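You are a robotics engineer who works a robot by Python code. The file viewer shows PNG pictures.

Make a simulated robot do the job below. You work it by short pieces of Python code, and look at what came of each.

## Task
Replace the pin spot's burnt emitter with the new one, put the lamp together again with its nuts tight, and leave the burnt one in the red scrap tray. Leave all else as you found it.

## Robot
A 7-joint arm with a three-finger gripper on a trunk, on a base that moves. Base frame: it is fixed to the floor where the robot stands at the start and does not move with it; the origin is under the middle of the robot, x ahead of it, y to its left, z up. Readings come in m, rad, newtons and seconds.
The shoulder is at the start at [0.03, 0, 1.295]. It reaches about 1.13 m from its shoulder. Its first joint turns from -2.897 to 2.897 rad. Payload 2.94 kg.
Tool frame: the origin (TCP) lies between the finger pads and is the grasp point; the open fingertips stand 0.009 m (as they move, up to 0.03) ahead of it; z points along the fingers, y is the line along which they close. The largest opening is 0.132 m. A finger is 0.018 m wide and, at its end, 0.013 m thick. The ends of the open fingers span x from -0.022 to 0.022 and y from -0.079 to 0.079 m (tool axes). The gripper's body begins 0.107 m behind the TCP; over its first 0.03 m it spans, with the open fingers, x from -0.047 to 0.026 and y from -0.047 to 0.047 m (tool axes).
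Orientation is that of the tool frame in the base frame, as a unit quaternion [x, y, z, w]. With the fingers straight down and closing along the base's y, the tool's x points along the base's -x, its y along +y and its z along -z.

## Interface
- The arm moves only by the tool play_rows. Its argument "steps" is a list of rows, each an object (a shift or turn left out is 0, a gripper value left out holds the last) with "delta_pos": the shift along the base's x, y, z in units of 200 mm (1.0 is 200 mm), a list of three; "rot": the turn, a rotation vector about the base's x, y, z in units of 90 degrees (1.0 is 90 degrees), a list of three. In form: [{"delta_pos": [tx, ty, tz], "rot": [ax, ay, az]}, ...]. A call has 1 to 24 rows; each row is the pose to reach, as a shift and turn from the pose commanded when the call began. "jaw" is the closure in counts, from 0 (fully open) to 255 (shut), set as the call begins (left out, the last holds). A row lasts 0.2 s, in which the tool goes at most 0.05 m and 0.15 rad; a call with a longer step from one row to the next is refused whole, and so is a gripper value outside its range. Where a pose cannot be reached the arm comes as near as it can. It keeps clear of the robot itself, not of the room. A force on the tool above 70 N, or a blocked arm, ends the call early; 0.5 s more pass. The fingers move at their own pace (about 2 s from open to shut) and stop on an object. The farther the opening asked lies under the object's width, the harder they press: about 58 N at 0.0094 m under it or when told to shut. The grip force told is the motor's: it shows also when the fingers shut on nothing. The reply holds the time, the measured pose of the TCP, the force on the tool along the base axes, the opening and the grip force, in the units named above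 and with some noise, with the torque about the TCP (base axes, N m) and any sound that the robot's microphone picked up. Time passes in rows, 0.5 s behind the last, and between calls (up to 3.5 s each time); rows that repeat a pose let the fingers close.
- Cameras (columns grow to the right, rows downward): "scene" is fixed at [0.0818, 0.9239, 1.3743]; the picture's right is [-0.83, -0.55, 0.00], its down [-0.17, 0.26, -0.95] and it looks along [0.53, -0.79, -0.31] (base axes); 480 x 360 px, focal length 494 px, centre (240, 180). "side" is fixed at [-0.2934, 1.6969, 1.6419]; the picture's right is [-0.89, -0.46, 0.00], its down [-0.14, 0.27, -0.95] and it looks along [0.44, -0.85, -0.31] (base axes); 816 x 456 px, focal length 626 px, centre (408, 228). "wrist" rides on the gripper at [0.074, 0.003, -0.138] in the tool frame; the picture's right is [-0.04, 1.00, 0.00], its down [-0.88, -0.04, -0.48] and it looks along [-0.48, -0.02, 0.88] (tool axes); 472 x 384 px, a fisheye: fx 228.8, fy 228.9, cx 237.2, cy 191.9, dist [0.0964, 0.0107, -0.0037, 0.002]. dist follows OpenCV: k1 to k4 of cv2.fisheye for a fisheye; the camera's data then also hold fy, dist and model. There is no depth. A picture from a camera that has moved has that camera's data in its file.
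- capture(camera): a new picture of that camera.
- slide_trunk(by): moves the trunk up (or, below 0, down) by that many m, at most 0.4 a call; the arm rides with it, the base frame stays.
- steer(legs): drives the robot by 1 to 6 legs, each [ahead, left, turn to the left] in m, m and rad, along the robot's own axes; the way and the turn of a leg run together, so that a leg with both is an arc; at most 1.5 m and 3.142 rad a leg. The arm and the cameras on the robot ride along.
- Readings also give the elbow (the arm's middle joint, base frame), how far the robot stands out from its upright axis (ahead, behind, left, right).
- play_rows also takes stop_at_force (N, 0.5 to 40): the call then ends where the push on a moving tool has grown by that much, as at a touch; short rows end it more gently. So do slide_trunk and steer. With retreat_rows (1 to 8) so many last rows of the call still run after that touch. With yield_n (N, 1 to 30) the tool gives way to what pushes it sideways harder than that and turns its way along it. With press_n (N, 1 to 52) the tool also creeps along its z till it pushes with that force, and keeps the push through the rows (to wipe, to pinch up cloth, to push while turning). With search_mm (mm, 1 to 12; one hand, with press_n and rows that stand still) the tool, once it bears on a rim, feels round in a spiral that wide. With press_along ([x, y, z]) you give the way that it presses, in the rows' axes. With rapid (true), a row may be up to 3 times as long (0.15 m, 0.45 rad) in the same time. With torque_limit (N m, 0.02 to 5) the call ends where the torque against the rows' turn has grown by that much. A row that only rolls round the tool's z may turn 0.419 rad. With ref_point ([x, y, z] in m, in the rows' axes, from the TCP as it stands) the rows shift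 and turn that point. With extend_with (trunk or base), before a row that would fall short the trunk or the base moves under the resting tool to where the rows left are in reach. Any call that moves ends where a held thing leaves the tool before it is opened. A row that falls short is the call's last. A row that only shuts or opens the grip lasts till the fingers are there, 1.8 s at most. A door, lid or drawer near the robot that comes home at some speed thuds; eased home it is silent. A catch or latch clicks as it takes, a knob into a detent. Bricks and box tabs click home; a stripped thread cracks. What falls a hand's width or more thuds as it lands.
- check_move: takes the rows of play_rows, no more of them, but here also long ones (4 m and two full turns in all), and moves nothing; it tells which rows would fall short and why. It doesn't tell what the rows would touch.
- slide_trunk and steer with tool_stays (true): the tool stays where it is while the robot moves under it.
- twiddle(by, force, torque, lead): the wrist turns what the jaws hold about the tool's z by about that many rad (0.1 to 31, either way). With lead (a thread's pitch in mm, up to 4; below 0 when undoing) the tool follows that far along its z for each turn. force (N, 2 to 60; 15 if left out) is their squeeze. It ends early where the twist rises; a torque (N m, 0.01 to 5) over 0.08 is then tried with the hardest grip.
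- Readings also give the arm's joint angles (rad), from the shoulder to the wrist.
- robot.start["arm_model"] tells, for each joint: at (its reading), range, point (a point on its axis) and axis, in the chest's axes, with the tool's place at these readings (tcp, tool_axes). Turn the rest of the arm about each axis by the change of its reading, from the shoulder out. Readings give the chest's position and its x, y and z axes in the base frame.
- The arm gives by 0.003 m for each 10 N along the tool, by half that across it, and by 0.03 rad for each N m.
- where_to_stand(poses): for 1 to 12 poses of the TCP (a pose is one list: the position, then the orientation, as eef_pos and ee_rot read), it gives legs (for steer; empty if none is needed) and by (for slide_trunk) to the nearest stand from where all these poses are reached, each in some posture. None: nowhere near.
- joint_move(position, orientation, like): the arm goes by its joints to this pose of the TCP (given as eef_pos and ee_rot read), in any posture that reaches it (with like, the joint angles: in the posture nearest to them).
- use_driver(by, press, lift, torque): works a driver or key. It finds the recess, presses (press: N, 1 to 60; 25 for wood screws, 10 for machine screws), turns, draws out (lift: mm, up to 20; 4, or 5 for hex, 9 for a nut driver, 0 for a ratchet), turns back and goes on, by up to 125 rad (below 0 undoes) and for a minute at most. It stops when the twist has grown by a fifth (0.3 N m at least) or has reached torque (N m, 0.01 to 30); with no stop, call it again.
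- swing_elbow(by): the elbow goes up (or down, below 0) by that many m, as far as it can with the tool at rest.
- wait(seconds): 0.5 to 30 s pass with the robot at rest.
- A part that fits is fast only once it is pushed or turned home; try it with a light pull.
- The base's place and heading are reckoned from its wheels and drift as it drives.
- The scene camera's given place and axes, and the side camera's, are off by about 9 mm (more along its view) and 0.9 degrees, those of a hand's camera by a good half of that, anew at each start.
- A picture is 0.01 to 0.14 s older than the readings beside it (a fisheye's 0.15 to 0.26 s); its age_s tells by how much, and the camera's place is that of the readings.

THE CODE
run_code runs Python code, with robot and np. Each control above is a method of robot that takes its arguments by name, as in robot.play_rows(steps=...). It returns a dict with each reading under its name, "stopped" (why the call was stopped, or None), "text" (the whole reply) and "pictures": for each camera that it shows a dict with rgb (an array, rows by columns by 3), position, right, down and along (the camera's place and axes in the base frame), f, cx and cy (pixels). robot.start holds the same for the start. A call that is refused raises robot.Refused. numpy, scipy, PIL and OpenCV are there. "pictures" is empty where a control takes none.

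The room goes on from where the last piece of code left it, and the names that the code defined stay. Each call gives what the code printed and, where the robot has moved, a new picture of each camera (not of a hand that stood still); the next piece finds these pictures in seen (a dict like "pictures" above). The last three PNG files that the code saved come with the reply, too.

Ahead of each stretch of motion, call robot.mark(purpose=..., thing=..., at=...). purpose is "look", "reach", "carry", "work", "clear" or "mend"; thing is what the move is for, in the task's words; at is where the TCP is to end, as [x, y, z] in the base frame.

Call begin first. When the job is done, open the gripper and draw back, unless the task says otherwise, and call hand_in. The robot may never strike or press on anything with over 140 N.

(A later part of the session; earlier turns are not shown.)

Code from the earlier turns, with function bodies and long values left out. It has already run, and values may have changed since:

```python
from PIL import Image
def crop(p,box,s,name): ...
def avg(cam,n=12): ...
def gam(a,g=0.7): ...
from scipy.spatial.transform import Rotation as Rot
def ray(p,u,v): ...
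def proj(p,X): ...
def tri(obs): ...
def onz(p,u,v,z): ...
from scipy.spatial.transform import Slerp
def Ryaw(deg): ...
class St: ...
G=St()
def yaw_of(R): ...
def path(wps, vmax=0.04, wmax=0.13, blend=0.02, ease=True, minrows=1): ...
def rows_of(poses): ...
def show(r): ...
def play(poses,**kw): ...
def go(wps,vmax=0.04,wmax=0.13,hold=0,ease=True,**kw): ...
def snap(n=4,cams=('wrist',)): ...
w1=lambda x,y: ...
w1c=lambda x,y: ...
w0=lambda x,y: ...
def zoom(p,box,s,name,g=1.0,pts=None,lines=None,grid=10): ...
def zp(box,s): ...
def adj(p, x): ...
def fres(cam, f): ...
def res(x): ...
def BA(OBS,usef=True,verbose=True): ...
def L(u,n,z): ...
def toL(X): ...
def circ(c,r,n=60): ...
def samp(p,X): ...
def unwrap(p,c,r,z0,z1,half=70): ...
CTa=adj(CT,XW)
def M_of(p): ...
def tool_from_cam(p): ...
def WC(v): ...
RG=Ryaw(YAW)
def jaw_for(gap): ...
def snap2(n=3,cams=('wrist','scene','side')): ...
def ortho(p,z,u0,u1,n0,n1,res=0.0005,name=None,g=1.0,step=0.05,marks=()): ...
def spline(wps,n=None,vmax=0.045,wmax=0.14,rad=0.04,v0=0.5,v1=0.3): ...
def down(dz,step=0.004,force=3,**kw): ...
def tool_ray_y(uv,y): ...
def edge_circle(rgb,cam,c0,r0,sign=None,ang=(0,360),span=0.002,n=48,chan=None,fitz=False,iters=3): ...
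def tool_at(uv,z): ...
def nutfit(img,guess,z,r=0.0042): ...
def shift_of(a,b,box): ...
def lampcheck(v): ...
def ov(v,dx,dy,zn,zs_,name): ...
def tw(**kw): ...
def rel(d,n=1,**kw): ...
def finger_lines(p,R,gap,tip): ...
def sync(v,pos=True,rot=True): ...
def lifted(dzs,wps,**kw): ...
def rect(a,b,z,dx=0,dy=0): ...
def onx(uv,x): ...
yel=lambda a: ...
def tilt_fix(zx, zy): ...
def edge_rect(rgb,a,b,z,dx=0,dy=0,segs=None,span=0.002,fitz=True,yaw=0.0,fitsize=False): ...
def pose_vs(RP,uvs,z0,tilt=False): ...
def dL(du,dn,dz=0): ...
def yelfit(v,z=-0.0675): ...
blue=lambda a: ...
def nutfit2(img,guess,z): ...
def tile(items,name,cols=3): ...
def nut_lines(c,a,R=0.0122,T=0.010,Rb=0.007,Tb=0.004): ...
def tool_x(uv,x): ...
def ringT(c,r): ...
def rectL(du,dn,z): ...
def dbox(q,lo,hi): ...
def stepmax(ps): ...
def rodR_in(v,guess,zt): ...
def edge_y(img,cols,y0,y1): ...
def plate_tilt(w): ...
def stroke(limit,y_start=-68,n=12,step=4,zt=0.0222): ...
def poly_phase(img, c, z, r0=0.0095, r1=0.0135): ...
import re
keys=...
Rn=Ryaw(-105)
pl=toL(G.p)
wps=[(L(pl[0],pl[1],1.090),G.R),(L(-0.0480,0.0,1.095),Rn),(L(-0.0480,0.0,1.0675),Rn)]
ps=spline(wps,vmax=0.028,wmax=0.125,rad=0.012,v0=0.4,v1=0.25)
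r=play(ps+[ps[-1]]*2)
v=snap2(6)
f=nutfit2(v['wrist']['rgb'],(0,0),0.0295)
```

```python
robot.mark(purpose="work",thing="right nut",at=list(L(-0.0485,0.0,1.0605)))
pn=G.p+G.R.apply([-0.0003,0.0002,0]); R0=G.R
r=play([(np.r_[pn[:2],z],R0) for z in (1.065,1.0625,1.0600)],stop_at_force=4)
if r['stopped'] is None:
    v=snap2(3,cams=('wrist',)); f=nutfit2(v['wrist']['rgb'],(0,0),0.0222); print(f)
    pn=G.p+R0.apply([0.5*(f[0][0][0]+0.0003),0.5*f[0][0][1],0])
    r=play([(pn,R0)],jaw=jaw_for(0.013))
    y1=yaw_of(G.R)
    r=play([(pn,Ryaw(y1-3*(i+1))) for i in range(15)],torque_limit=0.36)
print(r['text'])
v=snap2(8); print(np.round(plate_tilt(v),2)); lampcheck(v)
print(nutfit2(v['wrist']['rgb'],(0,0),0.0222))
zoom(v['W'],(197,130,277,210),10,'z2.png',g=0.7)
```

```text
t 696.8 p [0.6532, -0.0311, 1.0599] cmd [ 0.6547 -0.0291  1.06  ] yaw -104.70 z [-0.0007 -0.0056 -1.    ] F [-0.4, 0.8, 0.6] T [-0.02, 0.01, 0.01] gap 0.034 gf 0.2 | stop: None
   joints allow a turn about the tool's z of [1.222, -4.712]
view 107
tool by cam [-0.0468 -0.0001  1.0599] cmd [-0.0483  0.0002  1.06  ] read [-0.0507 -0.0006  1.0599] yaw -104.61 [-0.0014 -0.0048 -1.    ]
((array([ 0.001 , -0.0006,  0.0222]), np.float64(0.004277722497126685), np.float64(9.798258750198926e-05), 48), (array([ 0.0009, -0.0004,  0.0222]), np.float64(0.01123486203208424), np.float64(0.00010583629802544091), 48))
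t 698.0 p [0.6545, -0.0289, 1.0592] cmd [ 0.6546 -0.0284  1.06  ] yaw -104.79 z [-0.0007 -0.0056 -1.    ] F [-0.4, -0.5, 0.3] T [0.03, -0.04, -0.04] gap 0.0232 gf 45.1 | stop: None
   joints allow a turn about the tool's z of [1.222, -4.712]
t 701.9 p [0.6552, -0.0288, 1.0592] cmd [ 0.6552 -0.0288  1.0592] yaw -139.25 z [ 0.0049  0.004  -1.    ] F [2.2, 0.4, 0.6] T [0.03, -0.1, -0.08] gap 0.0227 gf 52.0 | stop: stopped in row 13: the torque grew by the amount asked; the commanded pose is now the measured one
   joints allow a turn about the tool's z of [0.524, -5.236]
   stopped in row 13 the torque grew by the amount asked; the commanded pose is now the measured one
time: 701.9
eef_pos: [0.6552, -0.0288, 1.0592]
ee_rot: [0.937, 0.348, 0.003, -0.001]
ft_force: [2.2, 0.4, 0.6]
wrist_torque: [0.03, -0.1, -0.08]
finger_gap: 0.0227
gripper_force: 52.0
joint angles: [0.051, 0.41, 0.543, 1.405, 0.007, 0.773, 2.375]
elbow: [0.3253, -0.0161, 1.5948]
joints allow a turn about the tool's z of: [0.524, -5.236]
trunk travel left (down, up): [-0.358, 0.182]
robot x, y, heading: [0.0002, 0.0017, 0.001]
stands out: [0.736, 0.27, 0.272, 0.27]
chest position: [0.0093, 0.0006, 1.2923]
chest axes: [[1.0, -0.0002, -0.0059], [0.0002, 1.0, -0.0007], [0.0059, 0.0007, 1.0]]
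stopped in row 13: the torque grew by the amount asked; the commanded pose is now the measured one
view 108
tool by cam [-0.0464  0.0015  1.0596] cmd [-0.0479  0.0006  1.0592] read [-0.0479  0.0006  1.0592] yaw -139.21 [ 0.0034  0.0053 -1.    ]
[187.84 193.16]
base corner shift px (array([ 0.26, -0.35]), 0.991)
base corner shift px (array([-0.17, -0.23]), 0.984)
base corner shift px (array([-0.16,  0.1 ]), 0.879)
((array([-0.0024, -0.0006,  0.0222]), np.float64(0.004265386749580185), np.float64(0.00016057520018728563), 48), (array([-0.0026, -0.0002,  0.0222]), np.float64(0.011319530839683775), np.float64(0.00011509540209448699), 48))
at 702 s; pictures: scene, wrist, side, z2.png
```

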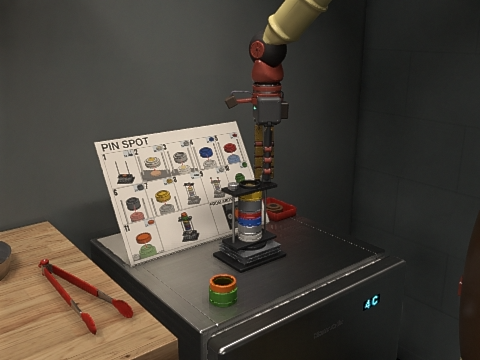

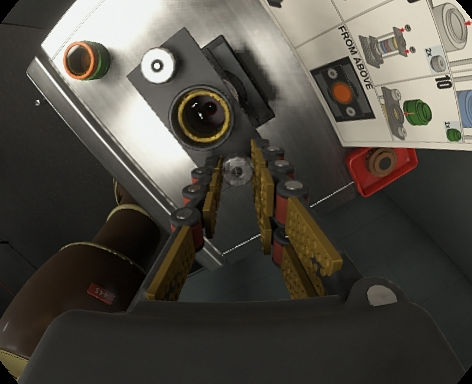

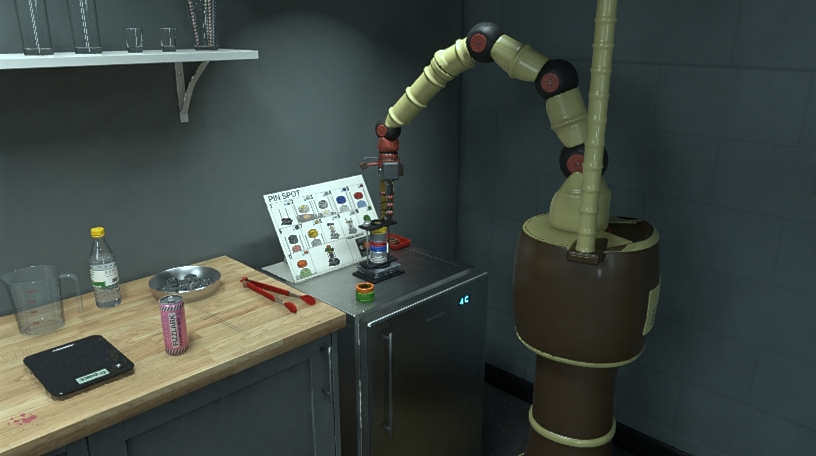

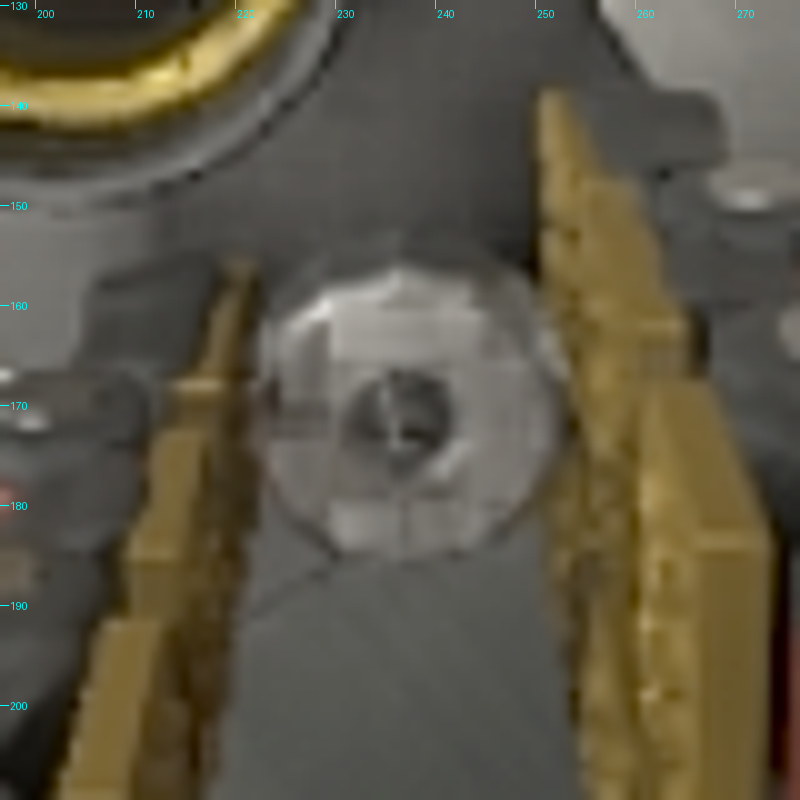

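```python
for l in G.log[:8]: print(l.get('time'),l.get('eef_pos'),l.get('ft_force'),l.get('finger_gap'),l.get('gripper_force'),l.get('heard'),str(l.get('stopped'))[:60])
robot.mark(purpose="clear",thing="right nut",at=list(L(-0.047,0,1.095)))
sync(v)
r=play([(G.p,Ryaw(yaw_of(G.R)))],jaw=jaw_for(0.036))
pl=toL(G.p); pg=toL(G.put['green']); print(pg)
sl5=Slerp([0,1],Rot.concatenate([G.R,RG]))
robot.mark(purpose="reach",thing="green ring with orange cap",at=list(G.put['green']))
wps=[(L(pl[0],pl[1],1.105),G.R),(L(0.09,-0.085,1.10),sl5(0.7)),(L(pg[0],pg[1],0.99),RG),(L(pg[0],pg[1],0.925),RG)]
ps=spline(wps,vmax=0.04,wmax=0.125,rad=0.025,v0=0.35,v1=0.25); print(len(ps),stepmax(ps),[toL(p).round(3).tolist() for p,R in ps])
Image.fromarray(np.concatenate([G.views[4]['wrist']['rgb'],G.views[6]['wrist']['rgb']],1)).save('w.png')
```

```text
3.5 [0.5595, -0.0596, 1.161] [0.4, -0.6, 0.7] 0.1322 0.0 None None
6.7 [0.6656, 0.0187, 1.127] [0.4, 0.1, 0.4] 0.0861 0.1 None None
8.1 [0.6681, 0.0164, 1.0627] [-0.2, 0.3, 0.9] 0.0736 0.1 None None
9.4 [0.6682, 0.0171, 1.064] [1.5, 0.1, 0.2] 0.0556 22.3 None None
11.6 [0.6642, 0.0228, 1.1087] [-0.5, -0.8, -0.1] 0.0556 21.6 pop None
14.8 [0.6084, 0.2068, 0.8933] [-0.8, -0.4, -0.5] 0.0556 22.3 None None
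16.1 [0.606, 0.2095, 0.8858] [0.6, -0.7, -0.4] 0.0556 21.7 None stopped in row 4: the force on the tool changed by as much a
17.2 [0.6077, 0.2095, 0.8857] [-0.1, -0.2, 0.1] 0.0713 0.1 None None
t 702.9 p [0.6536, -0.0284, 1.0594] cmd [ 0.6559 -0.0282  1.0594] yaw -139.14 z [-0.0031 -0.0033 -1.    ] F [-0.3, 0.1, 0.9] T [0.0, 0.03, -0.03] gap 0.0349 gf 0.5 | stop: None
   joints allow a turn about the tool's z of [0.524, -5.236]
[ 0.165  -0.115   0.8858]
13 (np.float64(0.036410853792767), 0.08880225928222357) [[-0.047, 0.001, 1.072], [-0.042, -0.002, 1.099], [-0.016, -0.019, 1.104], [0.015, -0.038, 1.103], [0.046, -0.057, 1.102], [0.077, -0.077, 1.1], [0.103, -0.09, 1.081], [0.123, -0.098, 1.051], [0.143, -0.106, 1.022], [0.161, -0.113, 0.991], [0.165, -0.115, 0.955], [0.165, -0.115, 0.934], [0.165, -0.115, 0.925]]
at 703 s; pictures: scene, wrist, side, w.png
```

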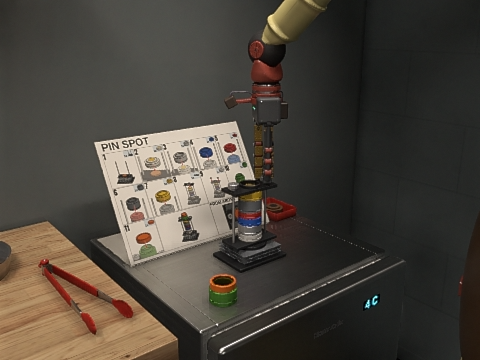

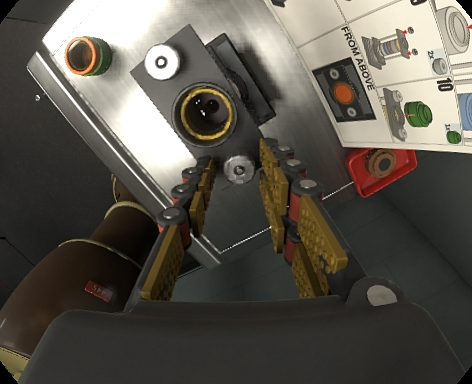

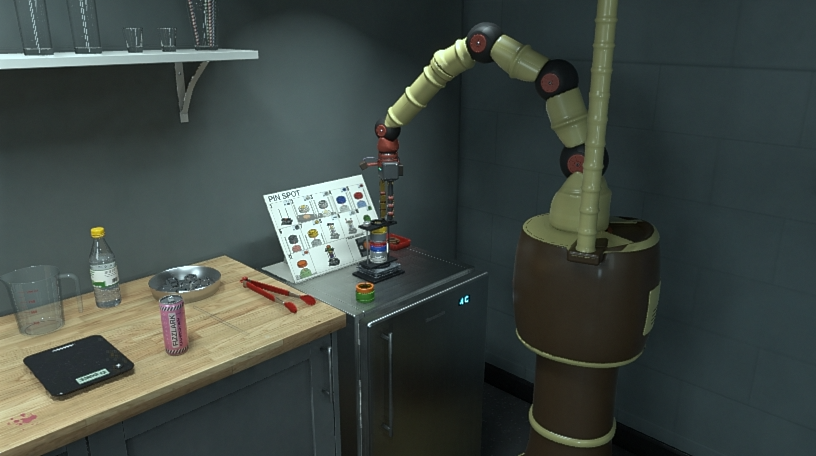

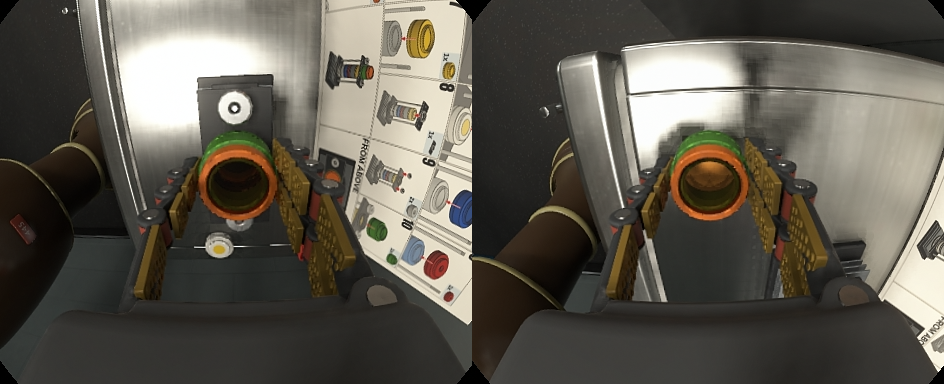

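```python
r=play(ps+[ps[-1]],jaw=jaw_for(0.075))
v=snap2(5); print(np.round(plate_tilt(v),2)); lampcheck(v)
img=v['wrist']['rgb']
for i in (4,6):
    w=G.views[i]['wrist']['rgb']
    print(i,edge_circle(w,CTa,[0,0,-0.007],0.0215,sign=None,span=0.002),edge_circle(w,CTa,[0,0,-0.007],0.0255,sign=None,span=0.002))
zt=0.925-0.8858-0.007
print(edge_circle(img,CTa,[0,0,zt],0.0215,sign=None,span=0.003),edge_circle(img,CTa,[0,0,zt],0.0255,sign=None,span=0.003))
def ringZ(c,r):
    t=np.linspace(0,2*np.pi,61); return np.array(c)+r*np.stack([np.cos(t),np.sin(t),0*t],1)
zoom(v['W'],(177,100,297,220),8,'z2.png',g=0.8,lines=[proj(CTa,ringZ([0,0,zt],0.0255)),proj(CTa,ringZ([0,0,zt+0.0458],0.028))])
zoom(G.views[6]['W'],(177,115,297,235),8,'z1.png',g=0.8,lines=[proj(CTa,ringZ([0,0,-0.007],0.0255)),proj(CTa,ringZ([0,0,0.0388],0.028))])
```

```text
t 706.1 p [0.6076, 0.2061, 0.9258] cmd [0.6088 0.209  0.925 ] yaw -107.25 z [ 0.0016  0.0012 -1.    ] F [0.6, -0.6, -0.1] T [-0.02, -0.03, 0.02] gap 0.0748 gf 0.0 | stop: None
   joints allow a turn about the tool's z of [0.698, -5.236]
view 109
tool by cam [ 0.1643 -0.1156  0.926 ] cmd [ 0.165 -0.115  0.925] read [ 0.1619 -0.1153  0.9258] yaw -107.23 [ 0.0003  0.0005 -1.    ]
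[187.85    nan]
base corner shift px (array([-3.03, -2.04]), 0.256)
base corner shift px (array([ 1.9, -1. ]), 0.786)
base corner shift px (array([-0.64,  0.29]), 0.872)
4 (array([-0.0009, -0.0003, -0.007 ]), np.float64(0.020919807561964498), np.float64(0.00011284910577837036), 48) (array([-0.0011, -0.0001, -0.007 ]), np.float64(0.025698223718575414), np.float64(0.00021179279536164), 48)
6 (array([-0.001 , -0.0002, -0.007 ]), np.float64(0.020843962064793595), np.float64(8.006350330187935e-05), 48) (array([-0.0011, -0.0004, -0.007 ]), np.float64(0.02562926419863264), np.float64(0.0002980031172162764), 48)
(array([ 0.0015, -0.0013,  0.0322]), np.float64(0.02084269543313097), np.float64(0.0001879873047893662), 48) (array([ 0.0013, -0.0012,  0.0322]), np.float64(0.02555873860286347), np.float64(0.0002656784096793756), 48)
at 706 s; pictures: scene, wrist, side, z2.png, z1.png
```

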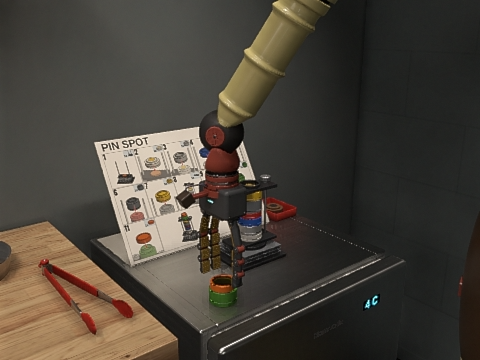

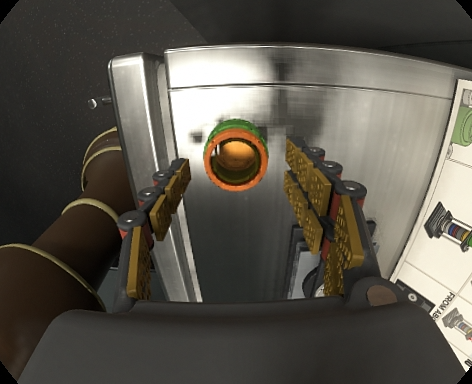

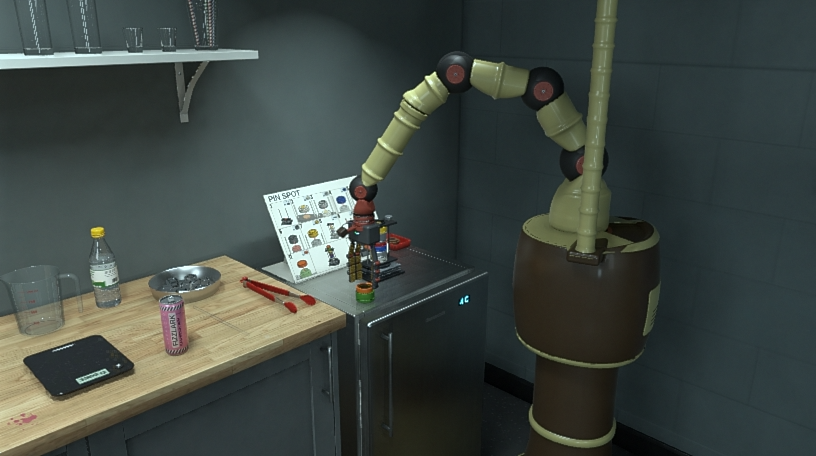

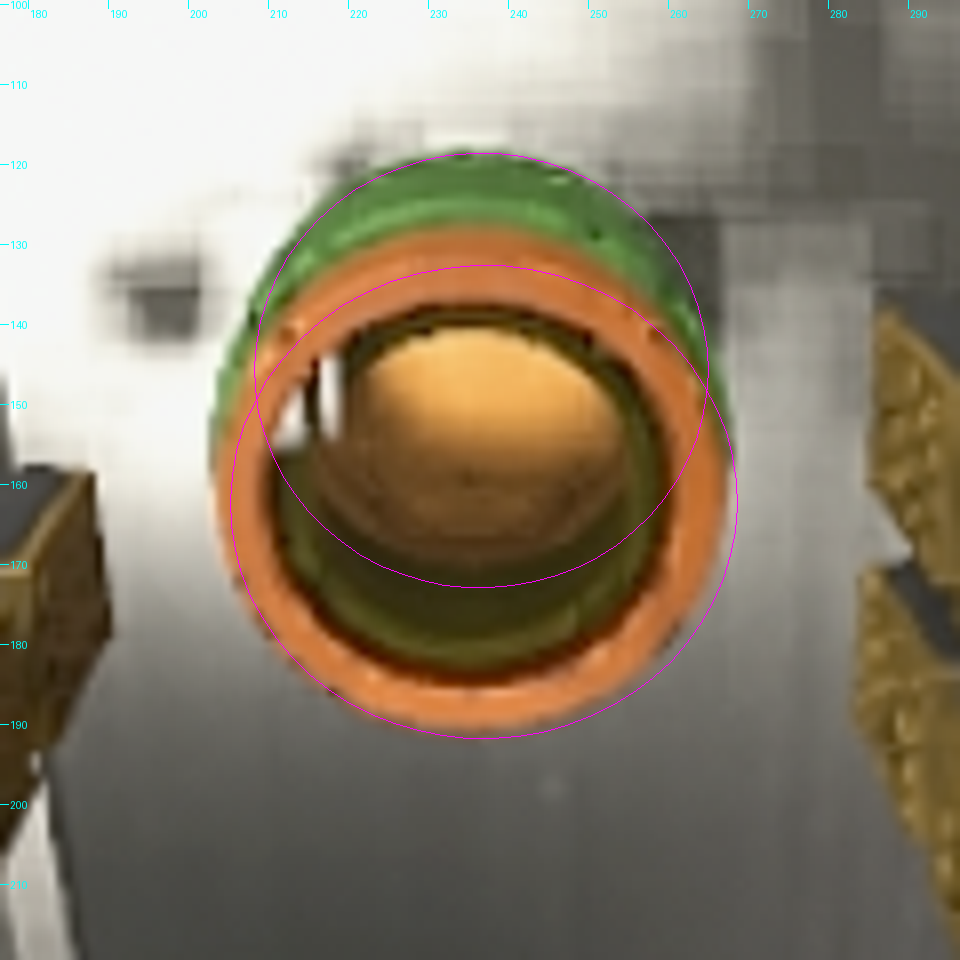

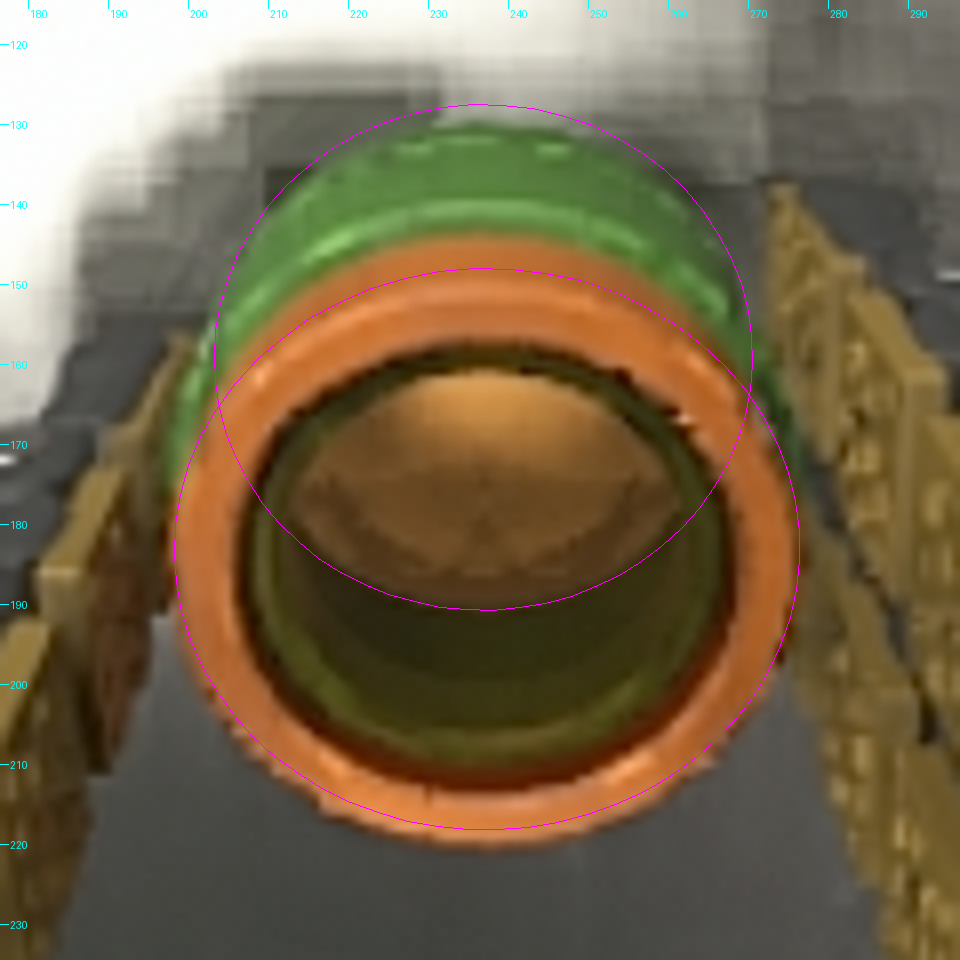

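```python
pn=G.p+RG.apply([0.0014,-0.0008,0])
r=play([(np.r_[pn[:2],z],RG) for z in (0.915,0.900,0.890,0.8858)])
r=play([(G.p,RG)],jaw=jaw_for(0.0495))
v=snap2(5); vgr=v
img=v['wrist']['rgb']
print(edge_circle(img,CTa,[0,0,-0.007],0.0215,sign=None,span=0.002),edge_circle(img,CTa,[0,0,-0.007],0.0255,sign=None,span=0.002))
zoom(v['W'],(177,115,297,235),8,'z1.png',g=0.8,lines=[proj(CTa,ringZ([0,0,-0.007],0.0255)),proj(CTa,ringZ([0,0,0.0388],0.028))])
# where the lamp's left nut lies in the picture when the ring sits on the lamp (view 4)
w=G.views[4]; zoom(w['W'],(197,70,277,150),10,'z2.png',g=0.8)
print(nutfit2(w['wrist']['rgb'],(0.047,0),0.0242))
```

```text
t 707.4 p [0.6085, 0.209, 0.886] cmd [0.6085 0.2106 0.8858] yaw -107.25 z [ 0.0016  0.0012 -1.    ] F [0.0, -0.9, -0.8] T [-0.02, -0.05, -0.04] gap 0.0748 gf 0.0 | stop: None
   joints allow a turn about the tool's z of [0.698, -5.236]
t 708.7 p [0.6087, 0.2085, 0.8859] cmd [0.6085 0.2106 0.8858] yaw -107.25 z [ 0.  0. -1.] F [-0.6, -0.2, 0.6] T [-0.02, 0.0, 0.01] gap 0.0556 gf 34.0 | stop: None
   mean force [-0.18, 0.03, -0.01]
   joints allow a turn about the tool's z of [0.698, -5.236]
view 110
tool by cam [ 0.1661 -0.115   0.8854] cmd [ 0.1664 -0.1158  0.8858] read [ 0.1645 -0.115   0.8859] yaw -107.24 [-0.0009 -0.0018 -1.    ]
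(array([-0.0019, -0.0002, -0.007 ]), np.float64(0.02084645384669297), np.float64(0.00010261719356994754), 48) (array([-0.0021, -0.0005, -0.007 ]), np.float64(0.025556894742388724), np.float64(0.0002496167890072322), 48)
((array([ 0.0455, -0.0006,  0.0242]), np.float64(0.004360423673100692), np.float64(6.990383616595164e-05), 48), (array([ 0.0452, -0.0004,  0.0242]), np.float64(0.011060823685420544), np.float64(5.867875850071574e-05), 48))
at 709 s; pictures: scene, wrist, side, z1.png, z2.png
```

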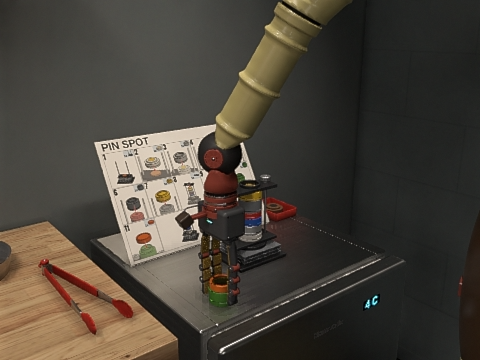

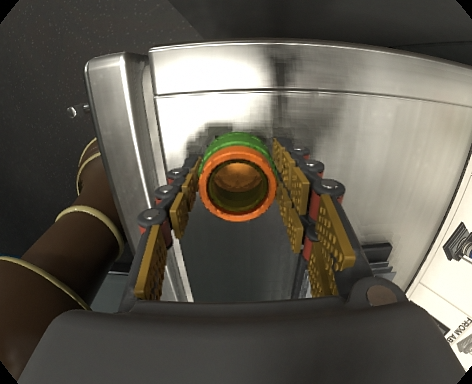

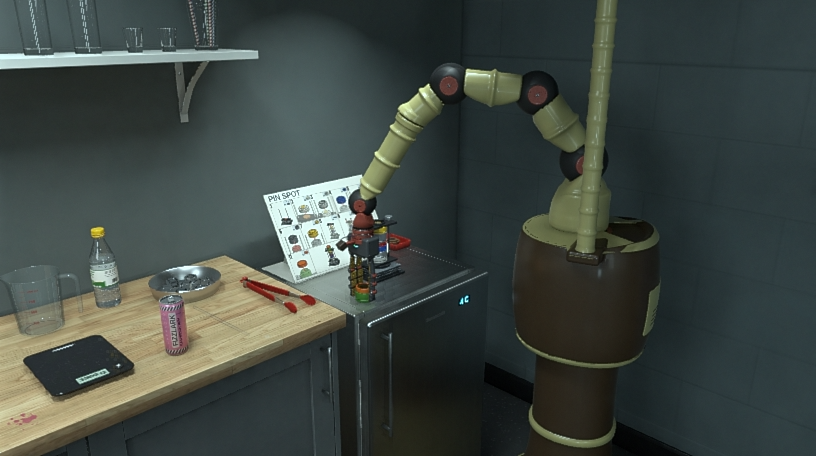

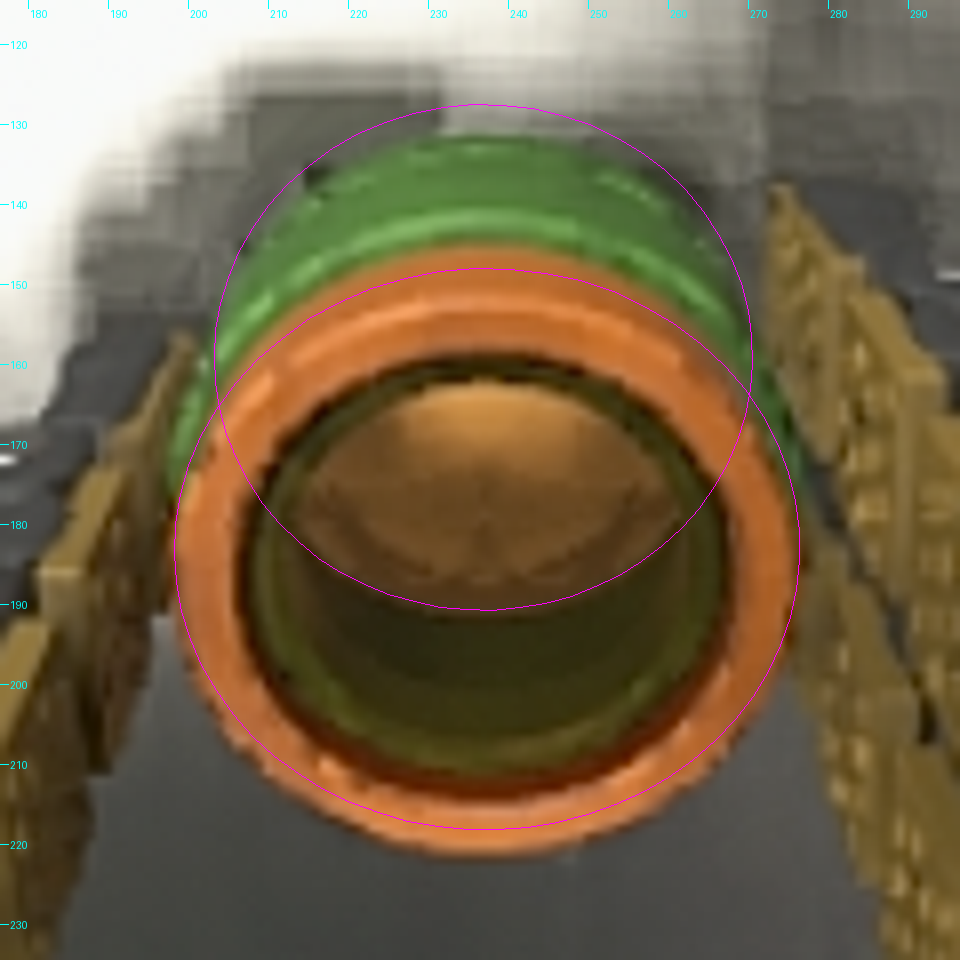

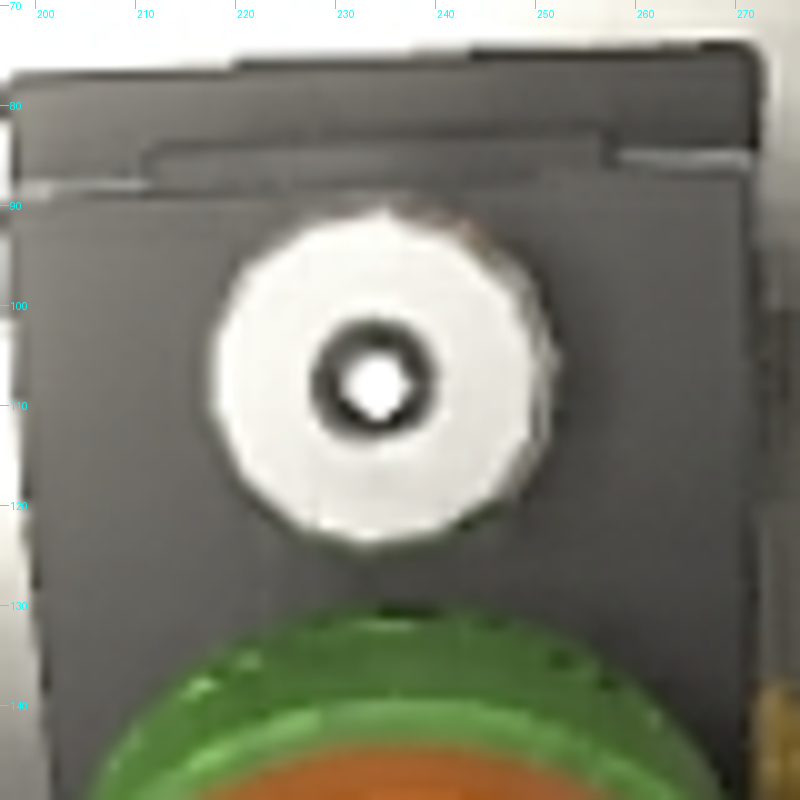

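```python
robot.mark(purpose="carry",thing="green ring with orange cap",at=list(L(0.001,0.0005,1.0625)))
pl=toL(G.p)
wps=[(L(pl[0]-0.005,pl[1]+0.003,0.99),RG),(L(0.095,-0.065,1.11),RG),(L(0.0008,0.0005,1.118),RG),(L(0.0008,0.0005,1.078),RG)]
ps=lifted([0.006],wps,vmax=0.036,wmax=0.125,rad=0.025,v0=0.5,v1=0.22); print(len(ps),stepmax(ps),[toL(p).round(3).tolist() for p,R in ps])
r=play(ps+[ps[-1]]*2)
v=snap2(6); img=v['wrist']['rgb']
print(edge_circle(img,CTa,[0,0,-0.007],0.0215,sign=None,span=0.002))
print(nutfit2(img,(0.045,0),0.0242+1.078-1.063))
a=zoom(v['W'],(177,60,297,270),4,'z1.png',g=0.8); b=zoom(G.views[4]['W'],(177,60,297,270),4,'z1.png',g=0.8)
im=Image.new('RGB',(a.width*2,a.height)); im.paste(a,(0,0)); im.paste(b,(a.width,0)); im.save('z1.png')
bx=(215,150,285,202)
a=zoom(v['S'],bx,9,'z2.png',g=0.7); b=zoom(G.views[4]['S'],bx,9,'z2.png',g=0.7)
im=Image.new('RGB',(a.width*2,a.height)); im.paste(a,(0,0)); im.paste(b,(a.width,0)); im.save('z2.png')
```

```text
14 (np.float64(0.0341954652421183), 0.0) [[0.166, -0.116, 0.892], [0.166, -0.115, 0.909], [0.164, -0.114, 0.943], [0.161, -0.113, 0.977], [0.151, -0.105, 1.009], [0.135, -0.094, 1.037], [0.12, -0.083, 1.065], [0.104, -0.072, 1.093], [0.081, -0.055, 1.111], [0.053, -0.036, 1.114], [0.025, -0.016, 1.116], [0.002, -0.0, 1.103], [0.001, 0.001, 1.086], [0.001, 0.001, 1.078]]
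t 712.2 p [0.6688, 0.0176, 1.0783] cmd [0.6697 0.0177 1.078 ] yaw -107.25 z [ 0.  0. -1.] F [-0.2, -1.3, -0.4] T [0.01, 0.04, 0.01] gap 0.0556 gf 33.8 | stop: None
   mean force [-0.04, -0.2, -1.0]
   joints allow a turn about the tool's z of [1.047, -4.887]
view 111
tool by cam [0.0031 0.0003 1.077 ] cmd [0.0008 0.0005 1.078 ] read [ 0.0004 -0.0004  1.0783] yaw -107.21 [-0.0016 -0.0012 -1.    ]
(array([-0.0019, -0.0003, -0.007 ]), np.float64(0.020879102117779998), np.float64(0.00010541644531478905), 48)
((array([0.0436, 0.0007, 0.0392]), np.float64(0.004441995052019521), np.float64(5.76352306376148e-05), 48), (array([0.0435, 0.0008, 0.0392]), np.float64(0.011219108016564781), np.float64(6.91726309854394e-05), 48))
at 712 s; pictures: scene, wrist, side, z1.png, z2.png
```

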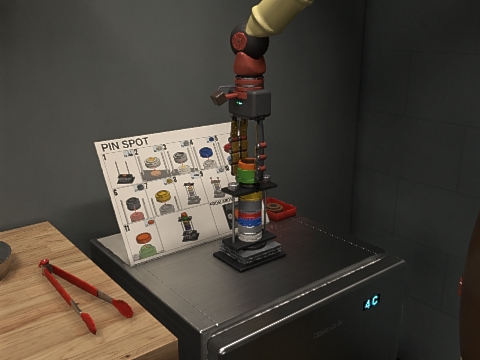

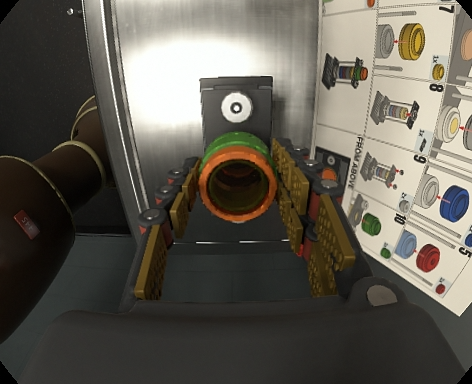

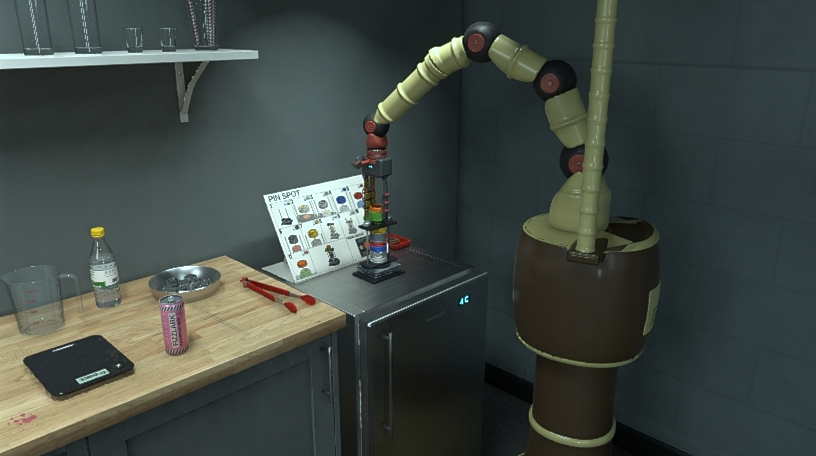

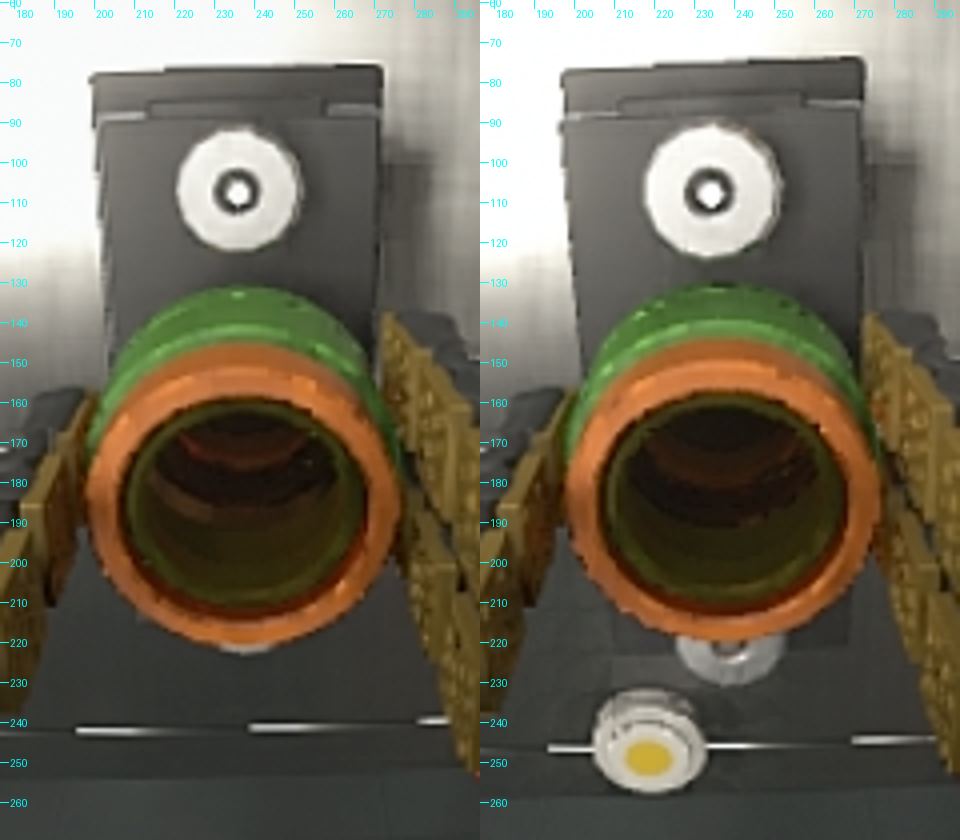

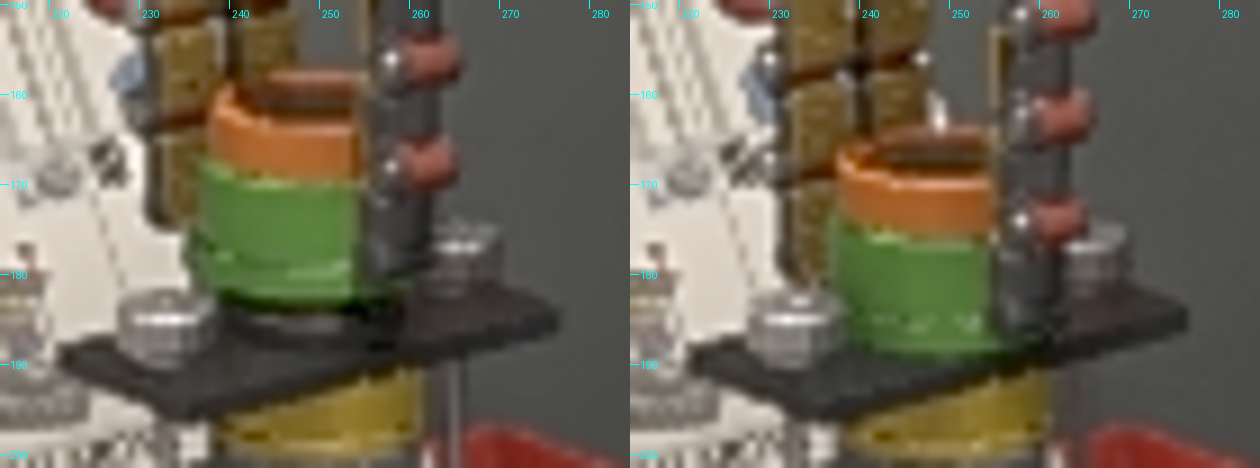

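```python
pn=G.p+RG.apply([-0.0008,0.0003,0])
zs=[1.0755,1.0735,1.0715,1.0700,1.0685,1.067,1.0655,1.064,1.0625,1.0612]
r=play([(np.r_[pn[:2],z],RG) for z in zs],stop_at_force=5)
if r['stopped']: G.p[:2]=pn[:2]; G.R=RG
print(r['text'])
v=snap2(6); img=v['wrist']['rgb']
print(edge_circle(img,CTa,[0,0,-0.007],0.0215,sign=None,span=0.002))
print(nutfit2(img,(0.045,0),0.0242+G.p[2]-1.063))
a=zoom(v['W'],(177,60,297,270),4,'z1.png',g=0.8); b=zoom(G.views[4]['W'],(177,60,297,270),4,'z1.png',g=0.8)
im=Image.new('RGB',(a.width*2,a.height)); im.paste(a,(0,0)); im.paste(b,(a.width,0)); im.save('z1.png')
a=zoom(v['S'],bx,9,'z2.png',g=0.7); b=zoom(G.views[4]['S'],bx,9,'z2.png',g=0.7)
im=Image.new('RGB',(a.width*2,a.height)); im.paste(a,(0,0)); im.paste(b,(a.width,0)); im.save('z2.png')
```

```text
t 715.2 p [0.6701, 0.0171, 1.0647] cmd [0.6701 0.0171 1.0647] yaw -107.25 z [ 0.0028 -0.0004 -1.    ] F [1.5, 0.7, -0.6] T [-0.05, -0.03, 0.0] gap 0.0556 gf 32.8 | stop: stopped in row 10: the force on the tool changed by as much as was asked; the commanded pose now lies on the row's line, as far along as the tool got
   joints allow a turn about the tool's z of [1.047, -4.887]
   heard snap
   stopped in row 10 the force on the tool changed by as much as was asked; the commanded pose now lies on the row's line, as far along as the tool got
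time: 715.2
eef_pos: [0.6701, 0.0171, 1.0647]
ee_rot: [0.805, 0.593, 0.001, 0.001]
ft_force: [1.5, 0.7, -0.6]
wrist_torque: [-0.05, -0.03, 0.0]
finger_gap: 0.0556
gripper_force: 32.8
joint angles: [-0.024, 0.442, 0.524, 1.363, 0.002, 0.806, 1.895]
elbow: [0.3317, 0.0093, 1.5895]
joints allow a turn about the tool's z of: [1.047, -4.887]
trunk travel left (down, up): [-0.358, 0.182]
robot x, y, heading: [0.0002, 0.0017, 0.001]
stands out: [0.722, 0.27, 0.273, 0.27]
chest position: [0.0074, 0.0014, 1.2931]
chest axes: [[1.0, -0.0001, -0.006], [0.0001, 1.0, -0.0013], [0.006, 0.0013, 1.0]]
heard: snap
stopped in row 10: the force on the tool changed by as much as was asked; the commanded pose now lies on the row's line, as far along as the tool got
view 112
tool by cam [0.0019 0.0012 1.0631] cmd [0.     0.0008 1.0647] read [0.0003 0.001  1.0647] yaw -107.25 [ 0.0005 -0.     -1.    ]
(array([-0.0018, -0.0003, -0.007 ]), np.float64(0.020885286264306194), np.float64(0.00011595382991604933), 48)
((array([0.044 , 0.0001, 0.0259]), np.float64(0.004375147975672801), np.float64(0.00012991600540173797), 48), (array([0.0438, 0.0002, 0.0259]), np.float64(0.011261573877639264), np.float64(7.445477577254587e-05), 48))
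at 715 s; pictures: scene, wrist, side, z1.png, z2.png
```

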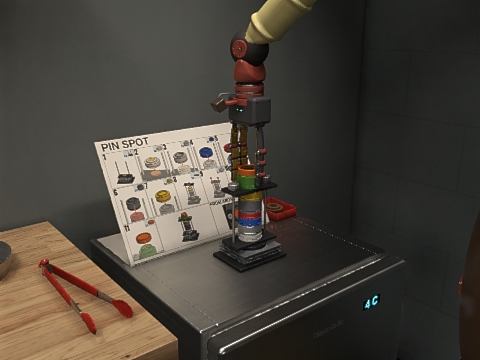

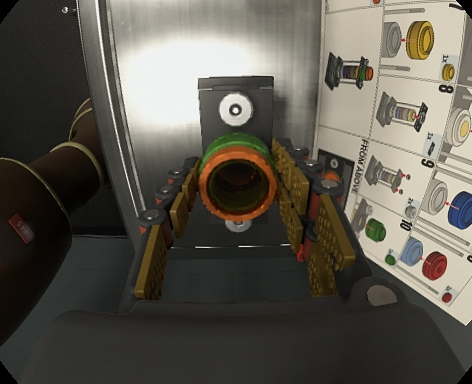

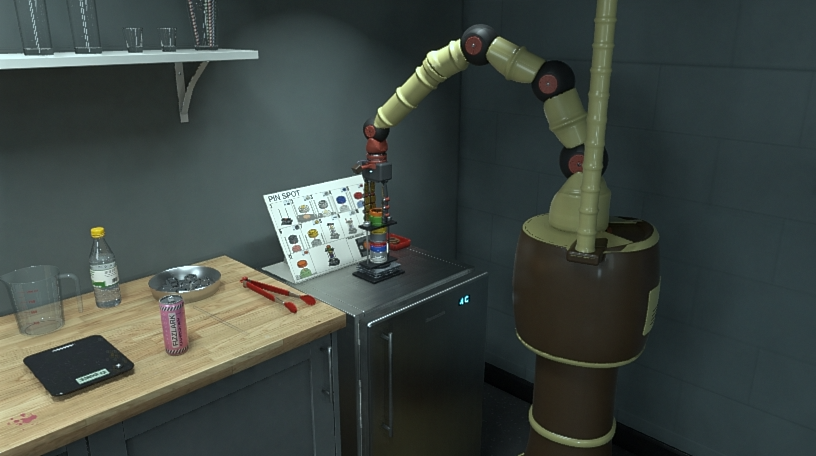

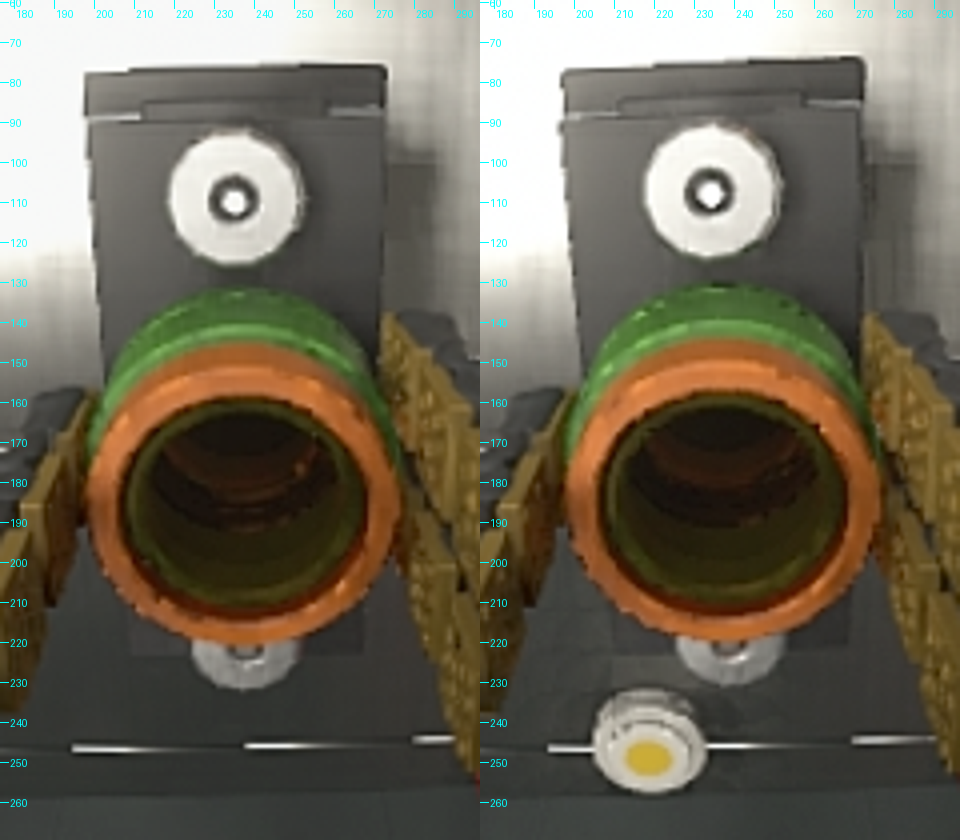

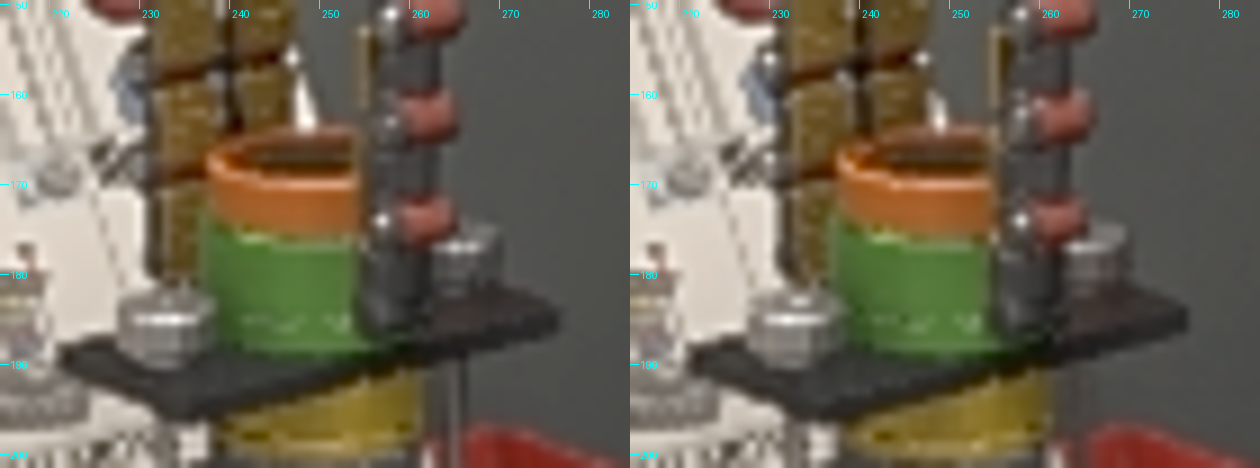

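```python
robot.mark(purpose="work",thing="green ring: light pull to try its fit",at=list(G.p+[0,0,0.001]))
p0=G.p.copy()
r=play([(p0+[0,0,0.001],RG)]*3)
print(r['text'])
v=snap2(6)
a=zoom(v['S'],bx,9,'z2.png',g=0.7); b=zoom(G.views[4]['S'],bx,9,'z2.png',g=0.7)
im=Image.new('RGB',(a.width*2,a.height)); im.paste(a,(0,0)); im.paste(b,(a.width,0)); im.save('z2.png')
for w in (G.views[112],v): print(shift_of(G.views[4]['S']['rgb'],w['S']['rgb'],(236,163,253,180)))
```

```text
t 715.9 p [0.6701, 0.0171, 1.0647] cmd [0.6698 0.0168 1.0657] yaw -107.25 z [ 0.0016  0.0012 -1.    ] F [3.1, 4.0, -2.9] T [0.06, -0.03, 0.0] gap 0.0556 gf 33.6 | stop: None
   mean force [3.09, 3.97, -2.37]
   joints allow a turn about the tool's z of [1.047, -4.887]
time: 715.9
eef_pos: [0.6701, 0.0171, 1.0647]
ee_rot: [0.805, 0.593, 0.001, 0.0]
ft_force: [3.1, 4.0, -2.9]
mean force: [3.09, 3.97, -2.37]
wrist_torque: [0.06, -0.03, 0.0]
finger_gap: 0.0556
gripper_force: 33.6
joint angles: [-0.023, 0.44, 0.524, 1.365, 0.003, 0.805, 1.894]
elbow: [0.3332, 0.003, 1.5884]
joints allow a turn about the tool's z of: [1.047, -4.887]
trunk travel left (down, up): [-0.358, 0.182]
robot x, y, heading: [0.0002, 0.0017, 0.001]
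stands out: [0.722, 0.27, 0.274, 0.27]
chest position: [0.0089, 0.0035, 1.2936]
chest axes: [[1.0, 0.0001, -0.0065], [-0.0002, 1.0, -0.0018], [0.0065, 0.0018, 1.0]]
view 113
tool by cam [0.0019 0.0011 1.063 ] cmd [0.     0.0008 1.0657] read [0.0003 0.001  1.0647] yaw -107.25 [ 0.0007  0.0006 -1.    ]
(array([-0.24,  0.05]), 0.956)
(array([-0.17,  0.04]), 0.958)
at 716 s; pictures: scene, wrist, side, z2.png
```

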